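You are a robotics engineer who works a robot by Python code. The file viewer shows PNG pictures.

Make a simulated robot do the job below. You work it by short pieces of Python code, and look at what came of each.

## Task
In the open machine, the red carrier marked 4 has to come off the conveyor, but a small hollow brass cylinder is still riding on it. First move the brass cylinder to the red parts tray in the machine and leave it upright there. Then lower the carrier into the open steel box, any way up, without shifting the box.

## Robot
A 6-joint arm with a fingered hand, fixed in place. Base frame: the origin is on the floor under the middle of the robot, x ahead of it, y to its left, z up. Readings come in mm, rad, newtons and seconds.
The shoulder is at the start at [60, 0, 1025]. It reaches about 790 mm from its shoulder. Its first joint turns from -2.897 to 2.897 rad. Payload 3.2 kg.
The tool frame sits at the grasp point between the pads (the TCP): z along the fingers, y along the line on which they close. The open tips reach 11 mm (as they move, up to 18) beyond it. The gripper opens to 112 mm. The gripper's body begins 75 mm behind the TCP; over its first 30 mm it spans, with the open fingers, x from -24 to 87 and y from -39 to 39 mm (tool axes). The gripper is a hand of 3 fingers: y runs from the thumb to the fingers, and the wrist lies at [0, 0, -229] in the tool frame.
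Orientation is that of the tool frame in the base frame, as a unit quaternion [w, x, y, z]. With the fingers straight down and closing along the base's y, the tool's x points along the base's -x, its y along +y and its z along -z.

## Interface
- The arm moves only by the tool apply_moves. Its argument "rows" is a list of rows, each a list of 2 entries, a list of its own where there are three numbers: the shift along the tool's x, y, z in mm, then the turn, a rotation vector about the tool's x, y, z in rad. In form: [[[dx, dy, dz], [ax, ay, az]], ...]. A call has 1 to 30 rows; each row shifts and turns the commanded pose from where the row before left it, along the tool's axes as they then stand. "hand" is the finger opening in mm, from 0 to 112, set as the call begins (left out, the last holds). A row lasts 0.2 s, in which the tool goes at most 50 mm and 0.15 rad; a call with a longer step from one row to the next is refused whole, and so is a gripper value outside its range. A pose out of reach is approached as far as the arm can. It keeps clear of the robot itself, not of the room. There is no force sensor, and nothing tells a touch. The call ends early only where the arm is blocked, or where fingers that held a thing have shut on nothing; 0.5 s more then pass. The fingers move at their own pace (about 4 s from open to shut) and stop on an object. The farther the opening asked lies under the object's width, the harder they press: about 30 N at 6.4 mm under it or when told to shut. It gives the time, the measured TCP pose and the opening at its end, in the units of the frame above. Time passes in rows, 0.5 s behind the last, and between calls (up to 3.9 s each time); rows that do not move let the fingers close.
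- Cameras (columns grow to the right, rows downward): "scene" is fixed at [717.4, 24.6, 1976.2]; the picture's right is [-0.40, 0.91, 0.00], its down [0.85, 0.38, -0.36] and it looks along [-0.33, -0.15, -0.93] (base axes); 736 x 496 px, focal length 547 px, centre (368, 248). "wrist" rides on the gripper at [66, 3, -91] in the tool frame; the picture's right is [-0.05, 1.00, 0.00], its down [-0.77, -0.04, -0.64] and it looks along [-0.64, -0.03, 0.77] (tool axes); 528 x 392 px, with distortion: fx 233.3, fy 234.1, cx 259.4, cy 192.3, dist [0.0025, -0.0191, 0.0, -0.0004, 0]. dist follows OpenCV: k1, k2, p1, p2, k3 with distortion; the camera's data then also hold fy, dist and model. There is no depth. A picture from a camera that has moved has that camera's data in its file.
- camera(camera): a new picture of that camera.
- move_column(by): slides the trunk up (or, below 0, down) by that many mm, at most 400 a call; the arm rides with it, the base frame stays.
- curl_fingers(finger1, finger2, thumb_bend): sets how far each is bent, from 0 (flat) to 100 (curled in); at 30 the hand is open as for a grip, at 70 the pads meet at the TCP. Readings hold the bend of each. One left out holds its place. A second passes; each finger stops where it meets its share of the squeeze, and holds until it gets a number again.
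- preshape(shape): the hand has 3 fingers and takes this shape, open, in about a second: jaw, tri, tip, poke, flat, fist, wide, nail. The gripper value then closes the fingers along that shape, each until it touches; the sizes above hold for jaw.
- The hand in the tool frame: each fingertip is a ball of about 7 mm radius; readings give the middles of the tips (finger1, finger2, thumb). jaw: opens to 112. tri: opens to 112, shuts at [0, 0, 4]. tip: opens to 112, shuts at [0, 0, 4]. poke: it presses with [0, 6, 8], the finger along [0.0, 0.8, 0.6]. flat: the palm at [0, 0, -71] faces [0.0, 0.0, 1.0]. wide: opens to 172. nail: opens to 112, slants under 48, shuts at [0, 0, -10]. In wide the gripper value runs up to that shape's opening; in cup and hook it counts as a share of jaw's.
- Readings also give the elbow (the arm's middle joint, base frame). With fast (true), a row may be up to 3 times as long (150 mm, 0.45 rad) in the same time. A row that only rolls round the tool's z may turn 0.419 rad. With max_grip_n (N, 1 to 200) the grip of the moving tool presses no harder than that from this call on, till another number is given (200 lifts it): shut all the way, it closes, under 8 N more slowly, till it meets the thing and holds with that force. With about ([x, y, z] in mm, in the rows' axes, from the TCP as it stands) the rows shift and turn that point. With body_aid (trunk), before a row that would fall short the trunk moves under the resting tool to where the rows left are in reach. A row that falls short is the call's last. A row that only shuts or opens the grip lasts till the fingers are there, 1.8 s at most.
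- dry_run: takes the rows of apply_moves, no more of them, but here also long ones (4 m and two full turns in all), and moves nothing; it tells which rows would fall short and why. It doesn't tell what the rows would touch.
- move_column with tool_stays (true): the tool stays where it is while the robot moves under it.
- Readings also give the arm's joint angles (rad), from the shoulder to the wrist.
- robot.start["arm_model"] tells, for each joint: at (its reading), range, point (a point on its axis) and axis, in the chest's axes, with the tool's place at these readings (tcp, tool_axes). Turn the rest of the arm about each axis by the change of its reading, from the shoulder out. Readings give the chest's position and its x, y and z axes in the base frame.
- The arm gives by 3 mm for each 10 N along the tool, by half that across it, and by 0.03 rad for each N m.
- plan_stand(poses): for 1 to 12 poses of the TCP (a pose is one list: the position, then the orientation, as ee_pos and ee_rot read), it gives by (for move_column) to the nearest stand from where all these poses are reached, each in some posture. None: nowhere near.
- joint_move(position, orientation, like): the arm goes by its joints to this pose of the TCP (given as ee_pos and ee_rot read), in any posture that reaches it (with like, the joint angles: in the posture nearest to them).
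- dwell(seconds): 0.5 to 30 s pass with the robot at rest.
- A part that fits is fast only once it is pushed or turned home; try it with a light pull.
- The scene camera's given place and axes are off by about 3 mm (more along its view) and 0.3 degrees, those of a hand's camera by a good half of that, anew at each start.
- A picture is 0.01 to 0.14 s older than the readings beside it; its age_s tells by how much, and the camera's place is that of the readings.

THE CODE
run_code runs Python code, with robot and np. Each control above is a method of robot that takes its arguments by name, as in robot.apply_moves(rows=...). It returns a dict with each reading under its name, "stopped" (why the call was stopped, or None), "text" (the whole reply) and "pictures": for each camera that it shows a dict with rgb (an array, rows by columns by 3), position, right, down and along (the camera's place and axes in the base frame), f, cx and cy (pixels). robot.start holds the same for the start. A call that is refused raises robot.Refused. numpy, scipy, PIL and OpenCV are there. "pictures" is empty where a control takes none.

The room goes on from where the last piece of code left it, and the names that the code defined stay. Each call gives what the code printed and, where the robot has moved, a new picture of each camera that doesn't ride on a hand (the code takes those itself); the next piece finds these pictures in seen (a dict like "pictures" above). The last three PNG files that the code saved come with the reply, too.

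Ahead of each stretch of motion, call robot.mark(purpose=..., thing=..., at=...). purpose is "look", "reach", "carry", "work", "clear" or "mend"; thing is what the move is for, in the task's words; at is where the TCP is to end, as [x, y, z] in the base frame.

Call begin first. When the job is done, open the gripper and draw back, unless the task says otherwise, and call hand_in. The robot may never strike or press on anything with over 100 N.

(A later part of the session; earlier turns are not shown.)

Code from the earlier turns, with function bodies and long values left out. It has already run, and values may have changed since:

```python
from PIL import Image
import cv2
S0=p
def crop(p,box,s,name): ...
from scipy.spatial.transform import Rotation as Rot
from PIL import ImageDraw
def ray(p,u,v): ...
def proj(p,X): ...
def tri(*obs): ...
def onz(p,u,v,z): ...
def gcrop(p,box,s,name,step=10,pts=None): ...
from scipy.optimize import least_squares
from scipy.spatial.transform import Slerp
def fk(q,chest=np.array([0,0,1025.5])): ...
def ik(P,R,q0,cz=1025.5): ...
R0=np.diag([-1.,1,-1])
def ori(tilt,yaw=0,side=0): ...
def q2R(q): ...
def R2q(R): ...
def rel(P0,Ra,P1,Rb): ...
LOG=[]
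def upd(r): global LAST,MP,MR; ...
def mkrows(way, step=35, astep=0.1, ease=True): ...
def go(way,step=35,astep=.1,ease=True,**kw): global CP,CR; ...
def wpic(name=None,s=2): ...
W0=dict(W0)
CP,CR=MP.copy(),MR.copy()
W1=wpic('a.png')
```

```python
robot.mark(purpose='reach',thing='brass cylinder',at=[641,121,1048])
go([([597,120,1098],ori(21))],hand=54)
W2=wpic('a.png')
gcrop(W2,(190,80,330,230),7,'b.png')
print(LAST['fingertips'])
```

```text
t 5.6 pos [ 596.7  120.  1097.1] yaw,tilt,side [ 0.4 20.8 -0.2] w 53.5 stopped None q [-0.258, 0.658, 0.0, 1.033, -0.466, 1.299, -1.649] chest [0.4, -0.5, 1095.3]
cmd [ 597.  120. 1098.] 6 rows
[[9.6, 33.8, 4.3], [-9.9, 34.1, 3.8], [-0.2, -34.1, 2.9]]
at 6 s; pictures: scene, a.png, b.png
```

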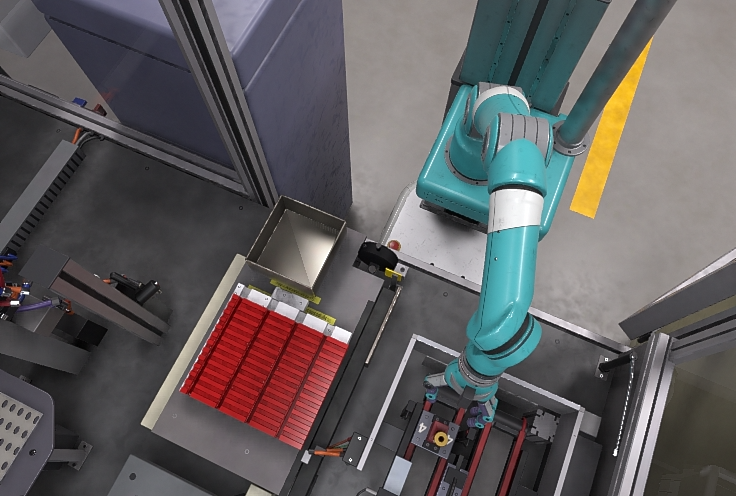

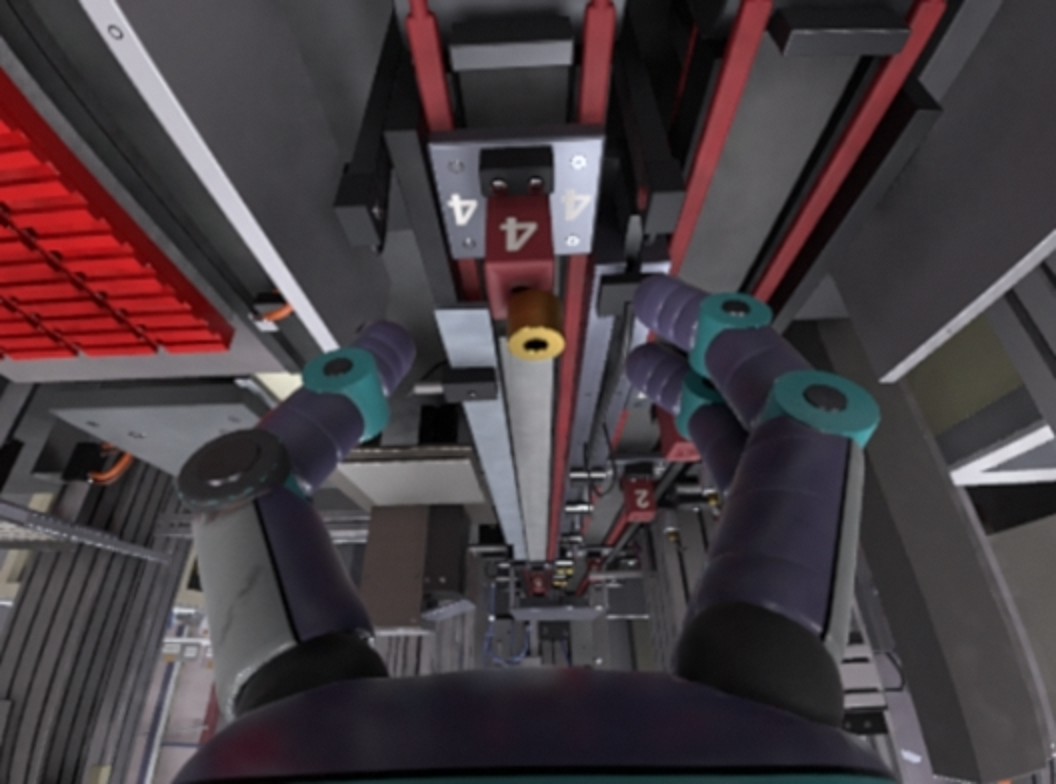

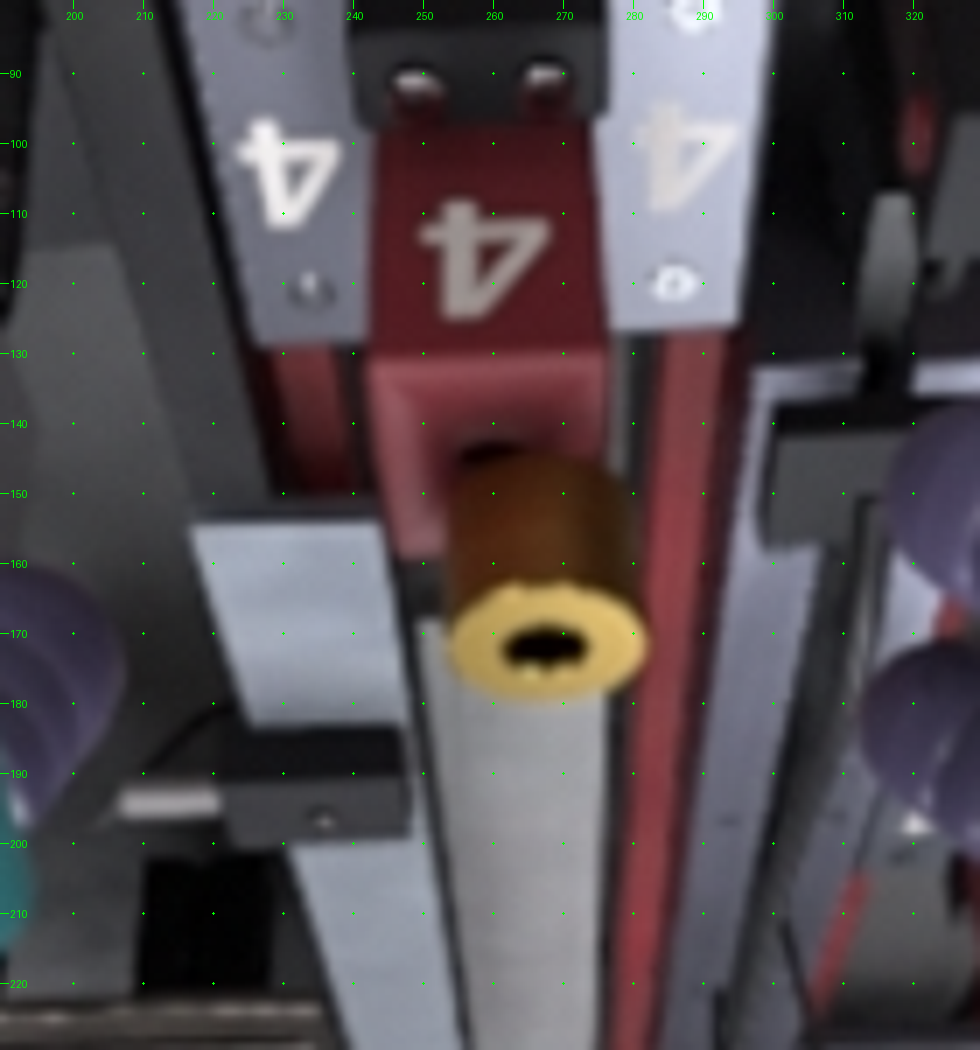

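```python
gcrop(W2,(205,55,315,135),10,'a.png')
gcrop(W2,(230,120,300,190),14,'b.png',5)
gcrop(W2,(0,0,180,200),5,'c.png')
print(tri((W2,267.5,171.7),(W1,329,205.5)),tri((W2,267.5,171.7),(S0,440.6,438.5)))
for w in (W0,W1,W2):
    print((w['R'].T@(w['position']-w['P'])).round(2),(w['R'].T@np.array([w['right'],w['down'],w['along']]).T).T.round(4).tolist())
```

```text
(array([ 646.9,  126.7, 1058.7]), [0.2, 0.2]) (array([ 642.4,  121.7, 1061.3]), [4.9, 4.9])
[ 66.42   4.27 -92.03] [[-0.0465, 0.999, 0.0001], [-0.7714, -0.0359, -0.6354], [-0.6346, -0.0296, 0.7723]]
[ 65.95   4.13 -92.99] [[-0.0466, 0.9989, -0.0005], [-0.7714, -0.0362, -0.6354], [-0.6347, -0.0292, 0.7722]]
[ 66.21   5.03 -91.89] [[-0.0469, 0.9989, -0.0007], [-0.7722, -0.0367, -0.6342], [-0.6335, -0.0294, 0.7731]]
at 6 s; pictures: a.png, b.png, c.png
```

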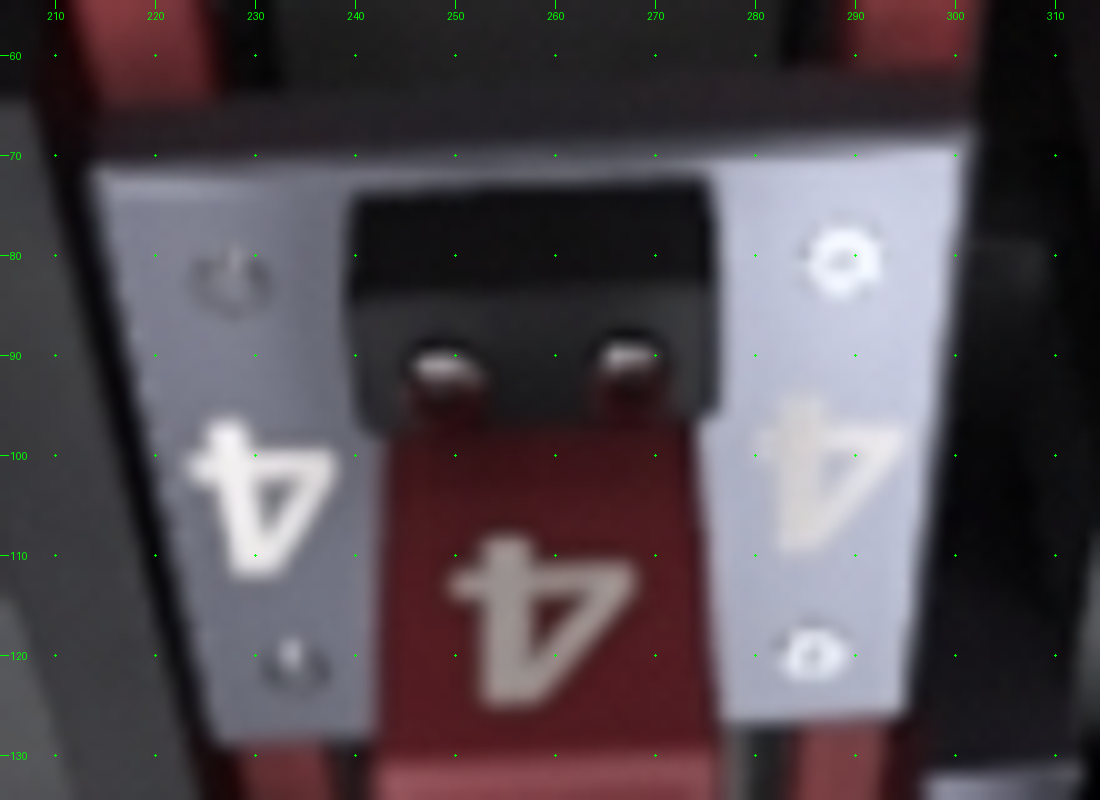

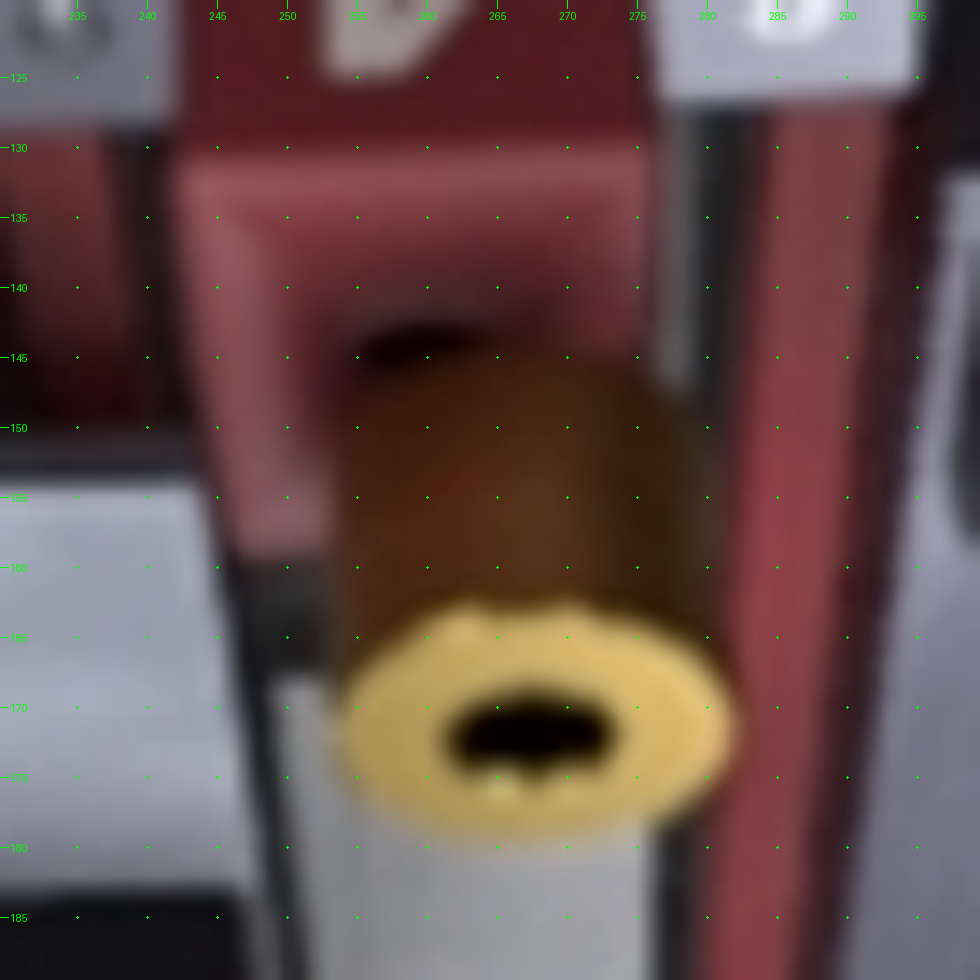

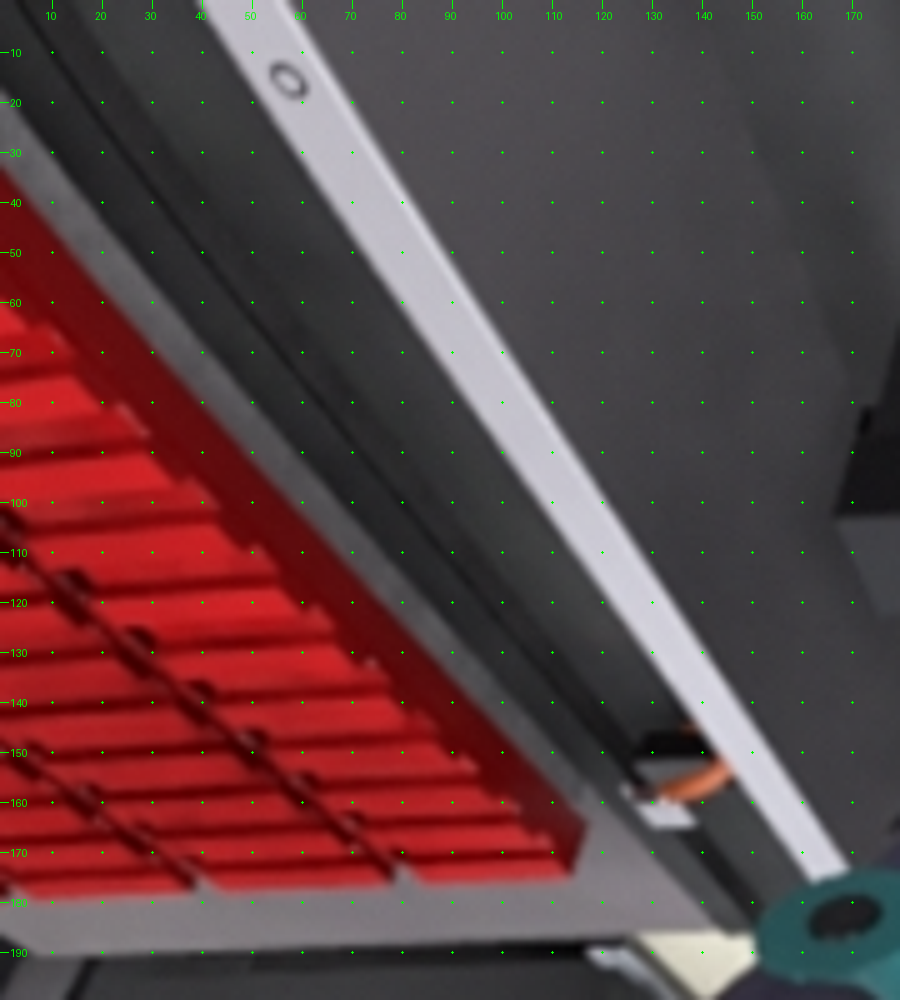

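```python
V={'S':S0,'0':W0,'1':W1,'2':W2}
OBS={
'c_nm':{'S':(422.8,409.2),'1':(294.5,147.2),'2':(213.2,70.8)},
'c_np':{'S':(459,425.8),'2':(302,68)},
'c_fp':{'S':(446.3,458.8),'2':(295,126)},
'c_fm':{'S':(410.3,442),'1':(292.2,178.2),'2':(225.7,129),'0':(350.3,247)},
's_nm':{'S':(426.4,416.3),'1':(301.3,153),'2':(227.7,82.5),'0':(358.6,232)},
's_np':{'S':(452.3,428.4),'2':(288.8,80.6)},
's_fm':{'S':(417.3,438.8),'2':(234,121.4)},
's_fp':{'S':(443.7,451.3),'2':(285.8,120)},
'p_m':{'S':(395.9,455.2),'0':(340.5,257.5),'1':(281.8,194.3),'2':(216.6,154.5)},
'p_p':{'S':(411.5,462.5),'0':(354.3,257.5),'1':(300.3,193.7),'2':(243.6,154)},
'gscrew':{'S':(371,439),'1':(241,129.6),'2':(57.3,15.6)},
'guard':{'S':(413,333.5),'0':(334.5,201.7),'1':(230.5,80)},
'guard2':{'S':(585,408),'0':(521.5,194.5)},
't_fp':{'S':(300.5,449.5),'0':(273.5,266.5),'1':(197.5,208),'2':(114,174.5)},
't_fm':{'S':(179,390.5),'0':(179,269.5),'1':(71,213.5)},
'w_np':{'S':(351.5,333),'0':(270,197.8),'1':(145.2,91.2)},
'wscrew':{'S':(328.7,329.9),'1':(115.6,95.3),'0':(248.5,199)},
'wscrew2':{'S':(300.3,302.7),'1':(45.5,82.7)},
'lab':{'S':(335.5,318.7),'1':(110.5,68.3),'0':(248.5,184)},
'lab2':{'S':(320.6,298),'1':(60,47.8),'0':(224.3,174.5)},
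'b_nm':{'S':(281,194.8),'0':(92,118)},
'b_np':{'S':(345,221),'0':(194.5,112.5)},
'b_fp':{'S':(311,289),'0':(212.7,198),'1':(17.5,81.5)},
'cyl':{'S':(440.6,438.5),'1':(329,205.5),'2':(267.5,171.7)},
'r_nm':{'S':(434,420),'2':(241.8,130.7)},
'r_np':{'S':(448.7,426),'2':(276.5,129.5)},
'r_fm':{'S':(425.6,439.8),'2':(246.5,159.3),'1':(312.2,198)},
}
def adj(k,x):
    p=dict(V[k]);A=np.array([p['right'],p['down'],p['along']]).T
    if k=='S':
        p['position']=p['position']+A@x[0:3];A=A@Rot.from_rotvec(x[3:6]).as_matrix()
    else:
        p['position']=p['position']+A@x[6:9];A=A@Rot.from_rotvec(x[9:12]).as_matrix()
    p['right'],p['down'],p['along']=A.T;return p
def bundle(show=True):
    names=list(OBS);X0=np.array([tri(*[(V[k],*uv) for k,uv in OBS[n].items()])[0] for n in names])
    ks=[k for k in V if k!='S'];nk=len(ks)
    def cams(x):
        C={k:adj(k,x) for k in V}
        for i,k in enumerate(ks):
            e=x[12+6*i:18+6*i];C[k]['position']=C[k]['position']+e[:3];R=Rot.from_rotvec(e[3:]).as_matrix()
            for a in('right','down','along'):C[k][a]=R@C[k][a]
        return C
    def f(x):
        C=cams(x);X=x[12+6*nk:].reshape(-1,3);r=[x[:12]/np.array([3,3,5,.005,.005,.005,1.8,1.8,2.5,.003,.003,.003]),x[12:12+6*nk]/np.tile([.4,.4,.4,.001,.001,.001],nk)]
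        for n,P in zip(names,X):
            for k,uv in OBS[n].items(): r.append((proj(C[k],P)-uv)/.4)
        return np.concatenate(r)
    s=least_squares(f,np.r_[np.zeros(12+6*nk),X0.ravel()],loss='soft_l1',x_scale='jac')
    sd=np.sqrt(np.diag(np.linalg.inv(s.jac.T@s.jac)))
    C=cams(s.x);X=dict(zip(names,s.x[12+6*nk:].reshape(-1,3)))
    print(s.x[:12].round(4),sd[:12].round(4))
    if show:
      for i,n in enumerate(names): print(n,X[n].round(1),sd[12+6*nk+3*i:][:3].round(1),[round(float(np.linalg.norm(proj(C[k],X[n])-uv)),1) for k,uv in OBS[n].items()])
    return s.x,C,X
XC,C,X=bundle()
def sph(p,c,r,n=30):
    d=c-p['position'];D=np.linalg.norm(d);d/=D;a=np.cross(d,[0,1,.1]);a/=np.linalg.norm(a);b=np.cross(d,a)
    return [c-d*r*r/D+r*np.sqrt(1-r*r/D/D)*(a*np.cos(t)+b*np.sin(t)) for t in np.linspace(0,2*np.pi,n)]
tips=[MP+MR@np.array(t) for t in LAST['fingertips']]
gcrop(W2,(160,120,380,220),5,'a.png',pts=sum([sph(W2,t,7) for t in tips],[]))
gcrop(C['2'],(160,120,380,220),5,'b.png',pts=sum([sph(C['2'],t,7) for t in tips],[]))
s2=dict(C['S']);s2['rgb']=seen['scene']['rgb']
gcrop(s2,(410,360,510,460),10,'c.png',pts=sum([sph(s2,t,7,12) for t in tips],[]))
```

```text
[ 3.6482e+00 -6.9800e-02  8.5010e-01 -6.1000e-03  3.8000e-03 -2.6000e-03
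 -8.8480e-01 -7.6380e-01 -1.8782e+00 -1.2000e-03  1.2000e-03  1.3000e-03] [3.9547e+00 2.6767e+00 2.4291e+00 3.6000e-03 3.9000e-03 2.8000e-03
 2.0260e+00 1.9440e+00 2.6113e+00 2.8000e-03 2.2000e-03 2.8000e-03]
c_nm [606.2  87.6 992.6] [2.8 2.2 2.8] [0.1, 0.1, 0.1]
c_np [606.6 154.3 993.4] [2.9 2.2 2.9] [0.1, 0.1]
c_fp [664.5 154.2 993.8] [3.  2.2 2.8] [0.4, 0.2]
c_fm [664.1  88.  994.6] [3.  2.2 2.7] [0.3, 0.1, 0.4, 0.9]
s_nm [615.   97.3 994.6] [2.9 2.2 2.7] [0.2, 0.2, 0.0, 0.1]
s_np [615.4 145.  995.1] [2.9 2.2 2.9] [0.2, 0.1]
s_fm [655.   97.  994.5] [2.9 2.2 2.8] [0.1, 0.0]
s_fp [655.5 145.  994.9] [3.  2.2 2.8] [0.1, 0.0]
p_m [ 694.1   73.3 1000.6] [3.  2.2 2.7] [0.3, 0.5, 0.1, 0.2]
p_p [ 693.7  102.1 1001.6] [3.  2.2 2.7] [0.2, 0.2, 0.3, 0.2]
gscrew [ 550.    24.4 1027.3] [2.7 2.4 3. ] [84.3, 1.0, 0.2]
guard [ 499.    21.9 1027.2] [2.7 2.2 2.8] [0.3, 0.3, 0.2]
guard2 [ 498.3  332.6 1027.4] [2.9 2.5 3. ] [0.1, 0.1]
t_fp [751.3 -77.8 981.1] [3.  2.4 2.9] [0.2, 0.4, 0.3, 0.3]
t_fm [ 750.3 -316.5  983.6] [3.  2.7 3.2] [0.0, 0.2, 0.2]
w_np [531.9 -82.8 973.7] [2.8 2.3 3. ] [0.3, 0.2, 0.2]
wscrew [ 540.6 -125.6  963.1] [2.9 2.3 3.1] [0.8, 0.4, 0.4]
wscrew2 [ 517.8 -195.6  966.9] [2.8 2.5 3.2] [0.3, 0.1]
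lab [ 515.  -124.   949.2] [2.9 2.4 3.1] [0.3, 0.1, 0.1]
lab2 [ 489.7 -167.9  949.4] [2.8 2.4 3.1] [0.2, 0.1, 0.0]
b_nm [ 346.7 -317.3 1011.4] [2.8 2.6 3.5] [0.2, 0.1]
b_np [ 346.4 -179.3 1011.9] [2.7 2.3 3.4] [0.2, 0.2]
b_fp [ 494.8 -180.9 1010.8] [2.7 2.5 3. ] [0.5, 0.4, 0.1]
cyl [ 643.7  126.  1060.1] [2.8 2.1 2.5] [0.0, 0.0, 0.0]
r_nm [ 620.   108.7 1041.2] [2.9 2.2 2.6] [0.6, 0.2]
r_np [ 619.1  133.  1042.2] [2.8 2.1 2.6] [0.0, 0.0]
r_fm [ 653.1  109.2 1040.6] [2.9 2.2 2.5] [1.6, 0.1, 0.2]
at 6 s; pictures: a.png, b.png, c.png
```

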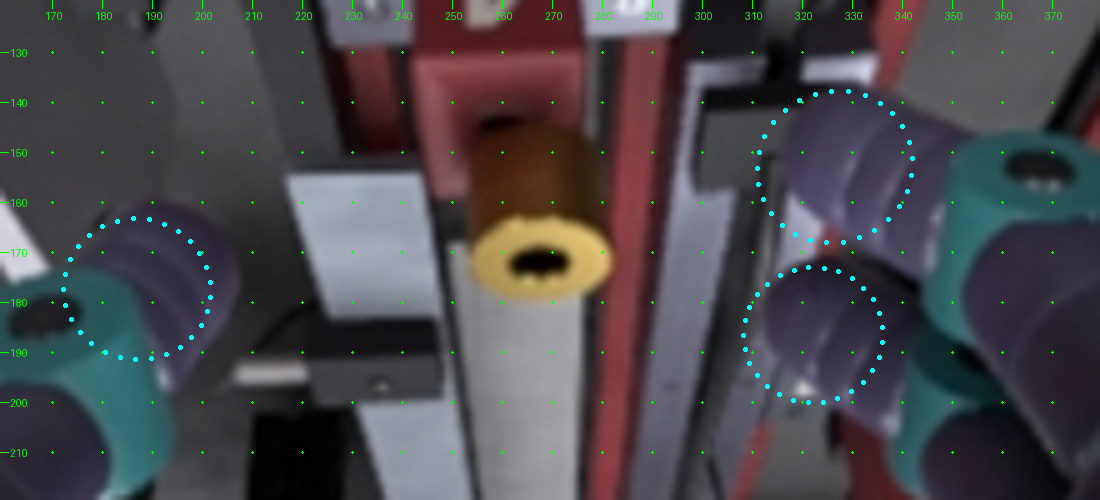

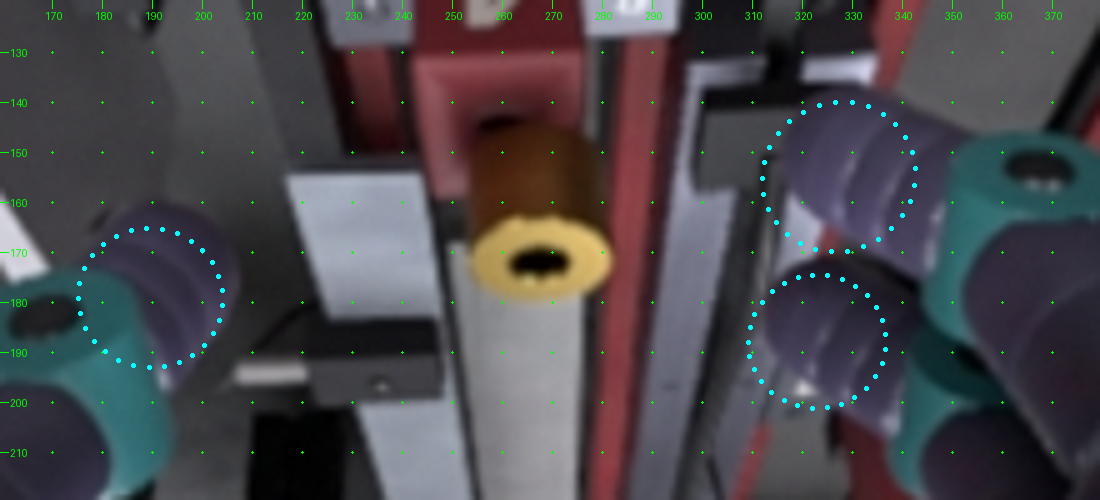

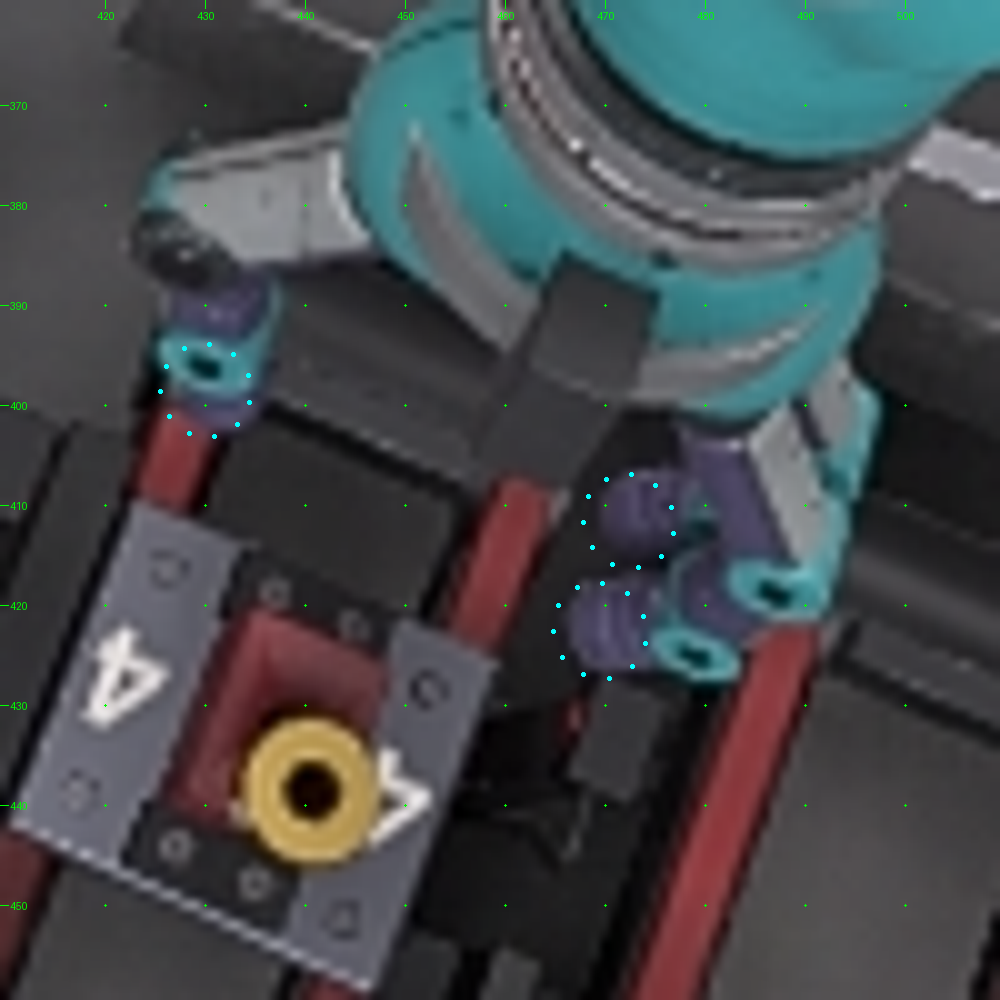

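```python
OBS['gscrew'].pop('S')
FIX=[('2',tips[0],(332,152),1.2),('2',tips[1],(326.3,184.5),1.2),('2',tips[2],(192.5,174),1.2),
     ('S',tips[0],(473.8,411),.7),('S',tips[1],(471,422),.7),('S',tips[2],(431,398),.7)]
def bundle(show=True):
    names=list(OBS);X0=np.array([tri(*[(V[k],*uv) for k,uv in OBS[n].items()])[0] for n in names])
    ks=[k for k in V if k!='S'];nk=len(ks)
    def cams(x):
        C={k:adj(k,x) for k in V}
        for i,k in enumerate(ks):
            e=x[12+6*i:18+6*i];C[k]['position']=C[k]['position']+e[:3];R=Rot.from_rotvec(e[3:]).as_matrix()
            for a in('right','down','along'):C[k][a]=R@C[k][a]
        return C
    def f(x):
        C=cams(x);X=x[12+6*nk:].reshape(-1,3);r=[x[:12]/np.array([3,3,5,.005,.005,.005,1.8,1.8,2.5,.003,.003,.003]),x[12:12+6*nk]/np.tile([.4,.4,.4,.001,.001,.001],nk)]
        for n,P in zip(names,X):
            for k,uv in OBS[n].items(): r.append((proj(C[k],P)-uv)/.5)
        for k,P,uv,s in FIX: r.append((proj(C[k],P)-uv)/s)
        return np.concatenate(r)
    s=least_squares(f,np.r_[np.zeros(12+6*nk),X0.ravel()],loss='soft_l1',f_scale=2,x_scale='jac')
    sd=np.sqrt(np.diag(np.linalg.inv(s.jac.T@s.jac)))
    C=cams(s.x);X=dict(zip(names,s.x[12+6*nk:].reshape(-1,3)))
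    np.set_printoptions(suppress=True)
    print(s.x[:12].round(4),sd[:12].round(4))
    print([(proj(C[k],P)-uv).round(1) for k,P,uv,_ in FIX])
    if show:
      for i,n in enumerate(names): print(n,X[n].round(1),sd[12+6*nk+3*i:][:3].round(1),[round(float(np.linalg.norm(proj(C[k],X[n])-uv)),1) for k,uv in OBS[n].items()])
    return s.x,C,X
XC,C,X=bundle()
def circ(c,r,n=24): return [np.array(c)+r*np.array([np.cos(t),np.sin(t),0]) for t in np.linspace(0,2*np.pi,n,endpoint=False)]
c=X['cyl']
print(onz(C['2'],253.3,171.7,c[2]),onz(C['2'],282.2,171.3,c[2]),onz(C['S'],433.4,438.5,c[2]),onz(C['S'],447.8,438.5,c[2]))
gcrop(C['2'],(230,120,300,190),14,'b.png',5,pts=circ(c,10.7)+circ(c-[0,0,20],10.7))
```

```text
[ 2.5165  0.779  -0.4603 -0.0059  0.0025 -0.0022 -2.465   0.8432 -1.1978
 -0.0021  0.0006  0.0009] [2.5642 2.5044 2.1507 0.0027 0.0027 0.0025 0.5952 0.6093 0.8442 0.0023
 0.0019 0.0023]
[array([-1. , -0.9]), array([ 0.1, -0. ]), array([0.5, 1.5]), array([-0.,  0.]), array([-0.1, -0.1]), array([ 0.5, -0.1])]
c_nm [607.9  85.7 993.4] [0.9 0.5 1.3] [0.2, 0.2, 0.2]
c_np [608.5 152.5 994. ] [0.9 0.6 1.5] [0.1, 0.0]
c_fp [666.4 152.4 994.6] [1.  0.6 1.3] [0.5, 0.3]
c_fm [665.9  86.1 995.6] [1.  0.6 1.2] [0.4, 0.1, 0.4, 0.8]
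s_nm [616.8  95.3 995.3] [0.9 0.5 1.2] [0.3, 0.2, 0.1, 0.1]
s_np [617.2 143.2 995.6] [0.9 0.5 1.5] [0.2, 0.1]
s_fm [656.9  95.  995.3] [1.  0.6 1.3] [0.1, 0.1]
s_fp [657.4 143.2 995.7] [1.  0.6 1.3] [0.0, 0.0]
p_m [ 696.    71.3 1001.5] [1.  0.6 1.1] [0.4, 0.5, 0.0, 0.1]
p_p [ 695.6  100.2 1002.5] [1.  0.6 1.1] [0.2, 0.2, 0.3, 0.2]
gscrew [ 550.6   23.7 1030.2] [0.8 0.7 1.1] [0.1, 0.1]
guard [ 500.9   20.  1027.9] [0.8 0.6 1.3] [0.3, 0.3, 0.2]
guard2 [ 500.2  330.7 1027.9] [1.  1.2 1.6] [0.1, 0.1]
t_fp [753.1 -79.8 982.3] [1.1 1.  1.4] [0.3, 0.4, 0.3, 0.2]
t_fm [ 752.3 -318.5  984.7] [1.4 1.5 2. ] [0.1, 0.3, 0.2]
w_np [533.8 -84.7 974.5] [1.  0.9 1.6] [0.3, 0.3, 0.2]
wscrew [ 542.7 -127.7  963.7] [1.1 1.  1.7] [0.7, 0.5, 0.4]
wscrew2 [ 519.6 -197.6  967.8] [1.1 1.4 1.9] [0.3, 0.1]
lab [ 516.9 -126.   950. ] [1.  1.  1.7] [0.3, 0.1, 0.1]
lab2 [ 491.6 -169.9  950.2] [1.1 1.1 1.7] [0.2, 0.1, 0.0]
b_nm [ 348.5 -319.2 1012.2] [1.3 1.6 2.4] [0.3, 0.2]
b_np [ 348.2 -181.2 1012.7] [1.1 1.1 2.2] [0.3, 0.2]
b_fp [ 496.6 -182.8 1011.7] [1.  1.1 1.4] [0.5, 0.4, 0.1]
cyl [ 645.6  124.1 1061. ] [0.9 0.5 0.9] [0.0, 0.0, 0.0]
r_nm [ 621.9  106.8 1041.8] [0.9 0.5 1.1] [0.5, 0.2]
r_np [ 621.   131.2 1043. ] [0.9 0.5 1.1] [0.0, 0.0]
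r_fm [ 655.3  107.1 1041.2] [1.  0.5 1. ] [1.4, 0.2, 0.4]
[ 645.   113.5 1061. ] [ 645.8  135.1 1061. ] [ 650.2  113.8 1061. ] [ 641.   134.6 1061. ]
at 6 s; pictures: b.png
```

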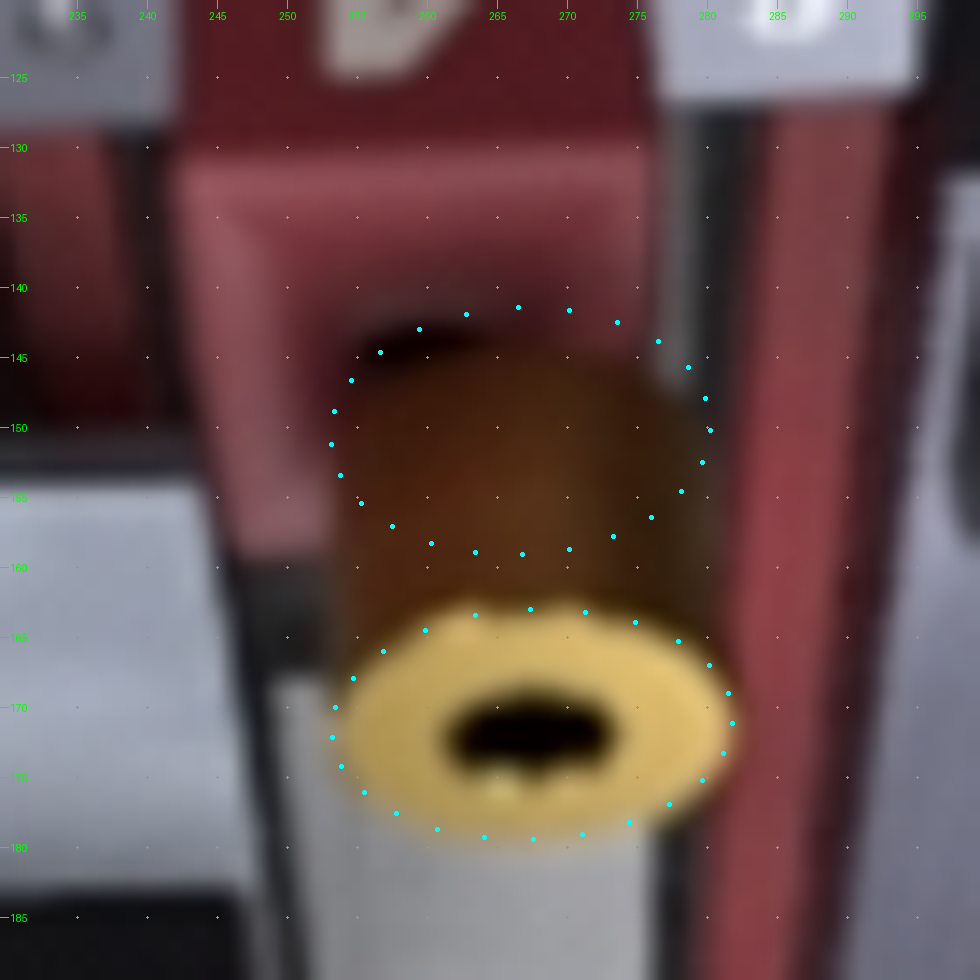

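```python
robot.mark(purpose='reach',thing='brass cylinder',at=[644.5,122.8,1057.5])
go([([636,122.8,1072],ori(20)),([644.6,122.8,1058.4],ori(20))],step=20,hand=38)
W3=wpic('a.png');V['3']=W3;c3=adj('3',XC)
tips3=[MP+MR@np.array(t) for t in LAST['fingertips']];print(np.round(tips3,1))
gcrop(c3,(190,110,340,220),7,'b.png',10,pts=circ(c,10.8)+circ(c-[0,0,17],10.8)+sum([sph(c3,t,7) for t in tips3],[]))
```

```text
t 7.0 pos [ 643.9  122.5 1057.8] yaw,tilt,side [ 0.3 19.9 -0.2] w 35.9 stopped None q [-0.239, 0.941, 0.0, 0.646, -0.501, 1.443, -1.735] chest [0.6, -0.6, 1095.3]
cmd [ 644.6  122.8 1058.4] 5 rows
[[ 635.4  147.1 1050.3]
 [ 655.1  147.1 1057.9]
 [ 644.6   96.8 1053.8]]
at 7 s; pictures: scene, a.png, b.png
```

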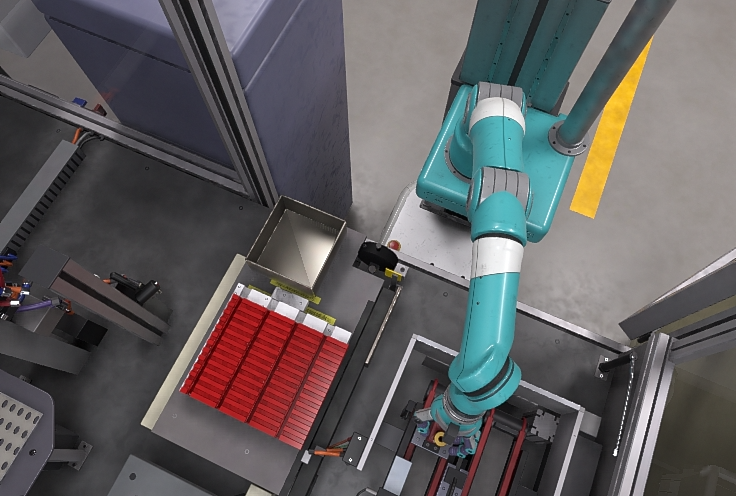

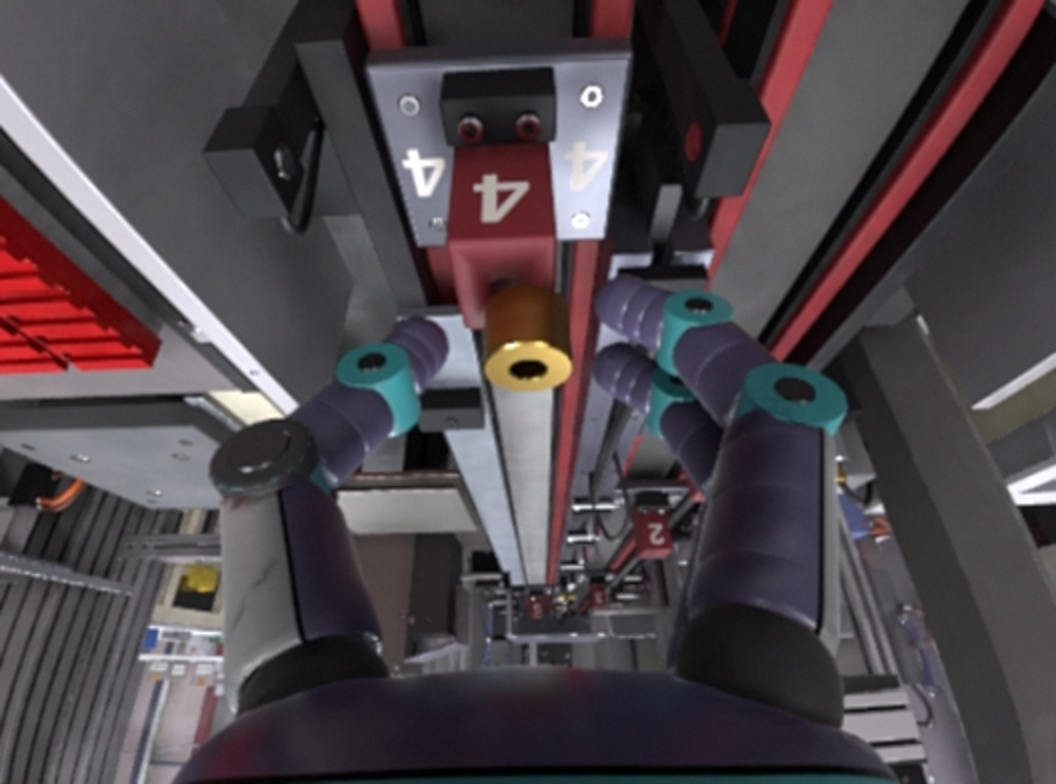

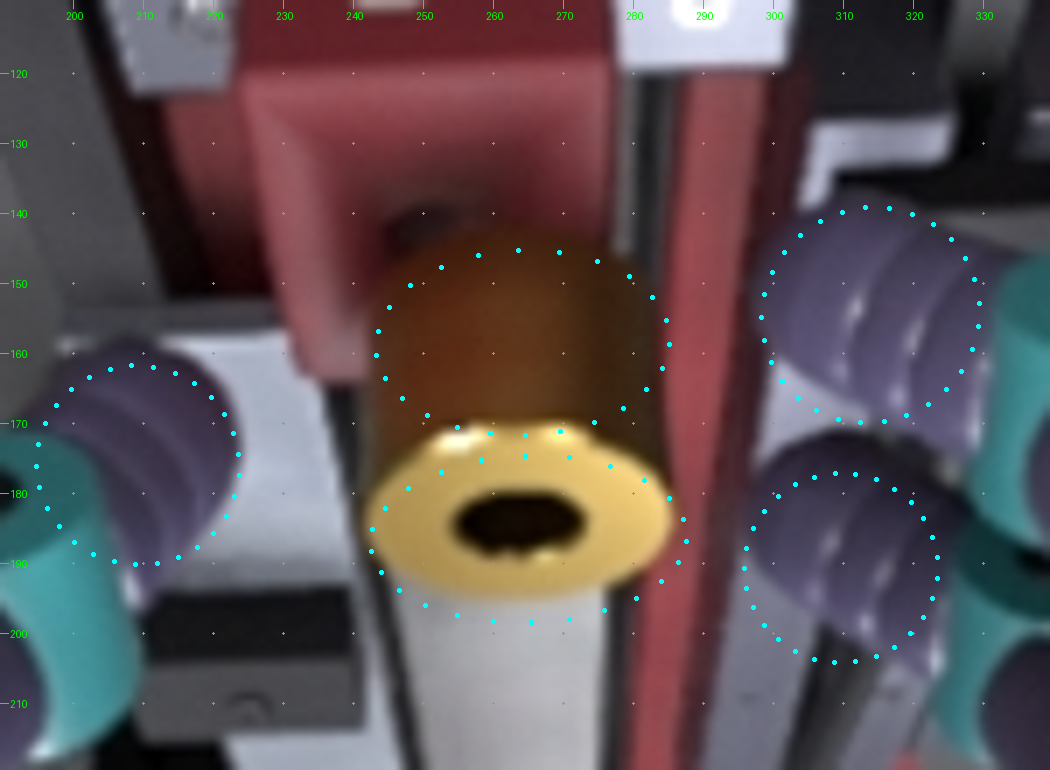

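```python
Z=[[0,0,0],[0,0,0]]
upd(robot.apply_moves(rows=[Z],hand=0,max_grip_n=10))
print(LAST['fingertips'],LAST['bend'])
W4=wpic();V['4']=W4;c4=adj('4',XC)
gcrop(c4,(190,110,340,220),7,'b.png',10,pts=circ(c,10.8)+circ(c-[0,0,17],10.8))
```

```text
t 8.6 pos [ 643.8  122.5 1058.3] yaw,tilt,side [ 0.2 19.9 -0. ] w 13.6 stopped None q [-0.239, 0.939, 0.0, 0.648, -0.499, 1.442, -1.735] chest [0.5, -0.6, 1095.3]
[[9.4, 14.9, 4.3], [-9.9, 15.4, 5.0], [0.3, -13.8, 3.7]] [64.0, 64.0, 66.0]
at 9 s; pictures: scene, b.png
```

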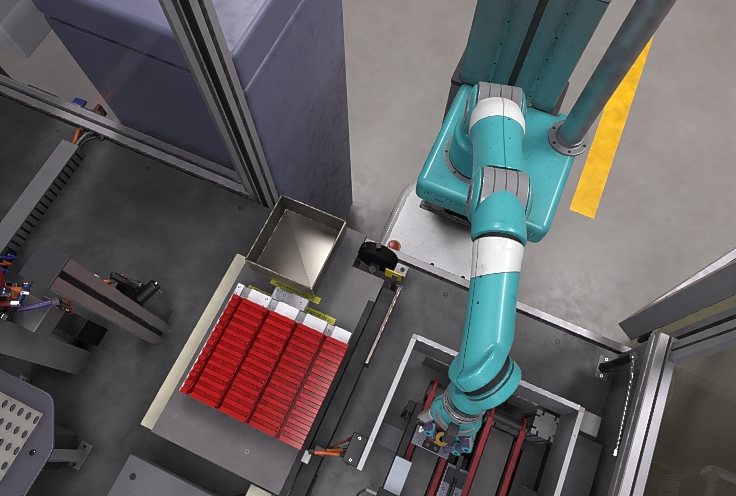

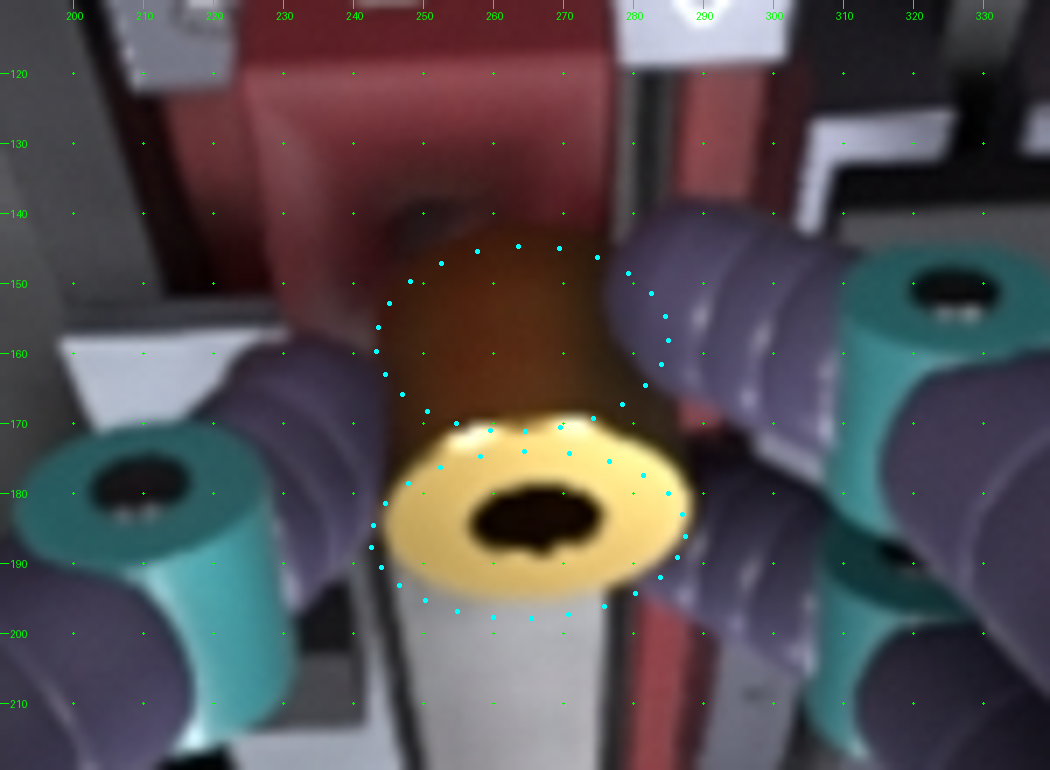

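```python
def ortho(p,x0,x1,y0,y1,z,s):
    xs=np.arange(x0,x1,1/s);ys=np.arange(y0,y1,1/s);YY,XX=np.meshgrid(ys,xs)
    uv=proj(p,np.c_[XX.ravel(),YY.ravel(),np.full(XX.size,z)]).reshape(*XX.shape,2).astype(np.float32)
    im=Image.fromarray(cv2.remap(p['rgb'],uv[...,0],uv[...,1],cv2.INTER_CUBIC));d=ImageDraw.Draw(im)
    for x in range(int(np.ceil(x0/10))*10,int(x1),10): d.line([(0,(x-x0)*s),(8,(x-x0)*s)],fill=(0,255,0));d.text((10,(x-x0)*s-5),str(x),fill=(0,255,0))
    for y in range(int(np.ceil(y0/20))*20,int(y1),20): d.line([((y-y0)*s,0),((y-y0)*s,8)],fill=(0,255,0));d.text(((y-y0)*s-10,10),str(y),fill=(0,255,0))
    return im
def side(ims,name):
    o=Image.new('RGB',(sum(i.width for i in ims),max(i.height for i in ims)));x=0
    for i in ims:o.paste(i,(x,0));x+=i.width
    o.save(name)
side([ortho(C[k],520,770,-220,-60,982,4) for k in 'S1'],'a.png')
side([ortho(k,600,770,-200,-60,982,5) for k in (C['2'],c3)],'b.png')
gcrop(c3,(0,90,110,200),10,'c.png')
```

```text
at 9 s; pictures: a.png, b.png, c.png
```

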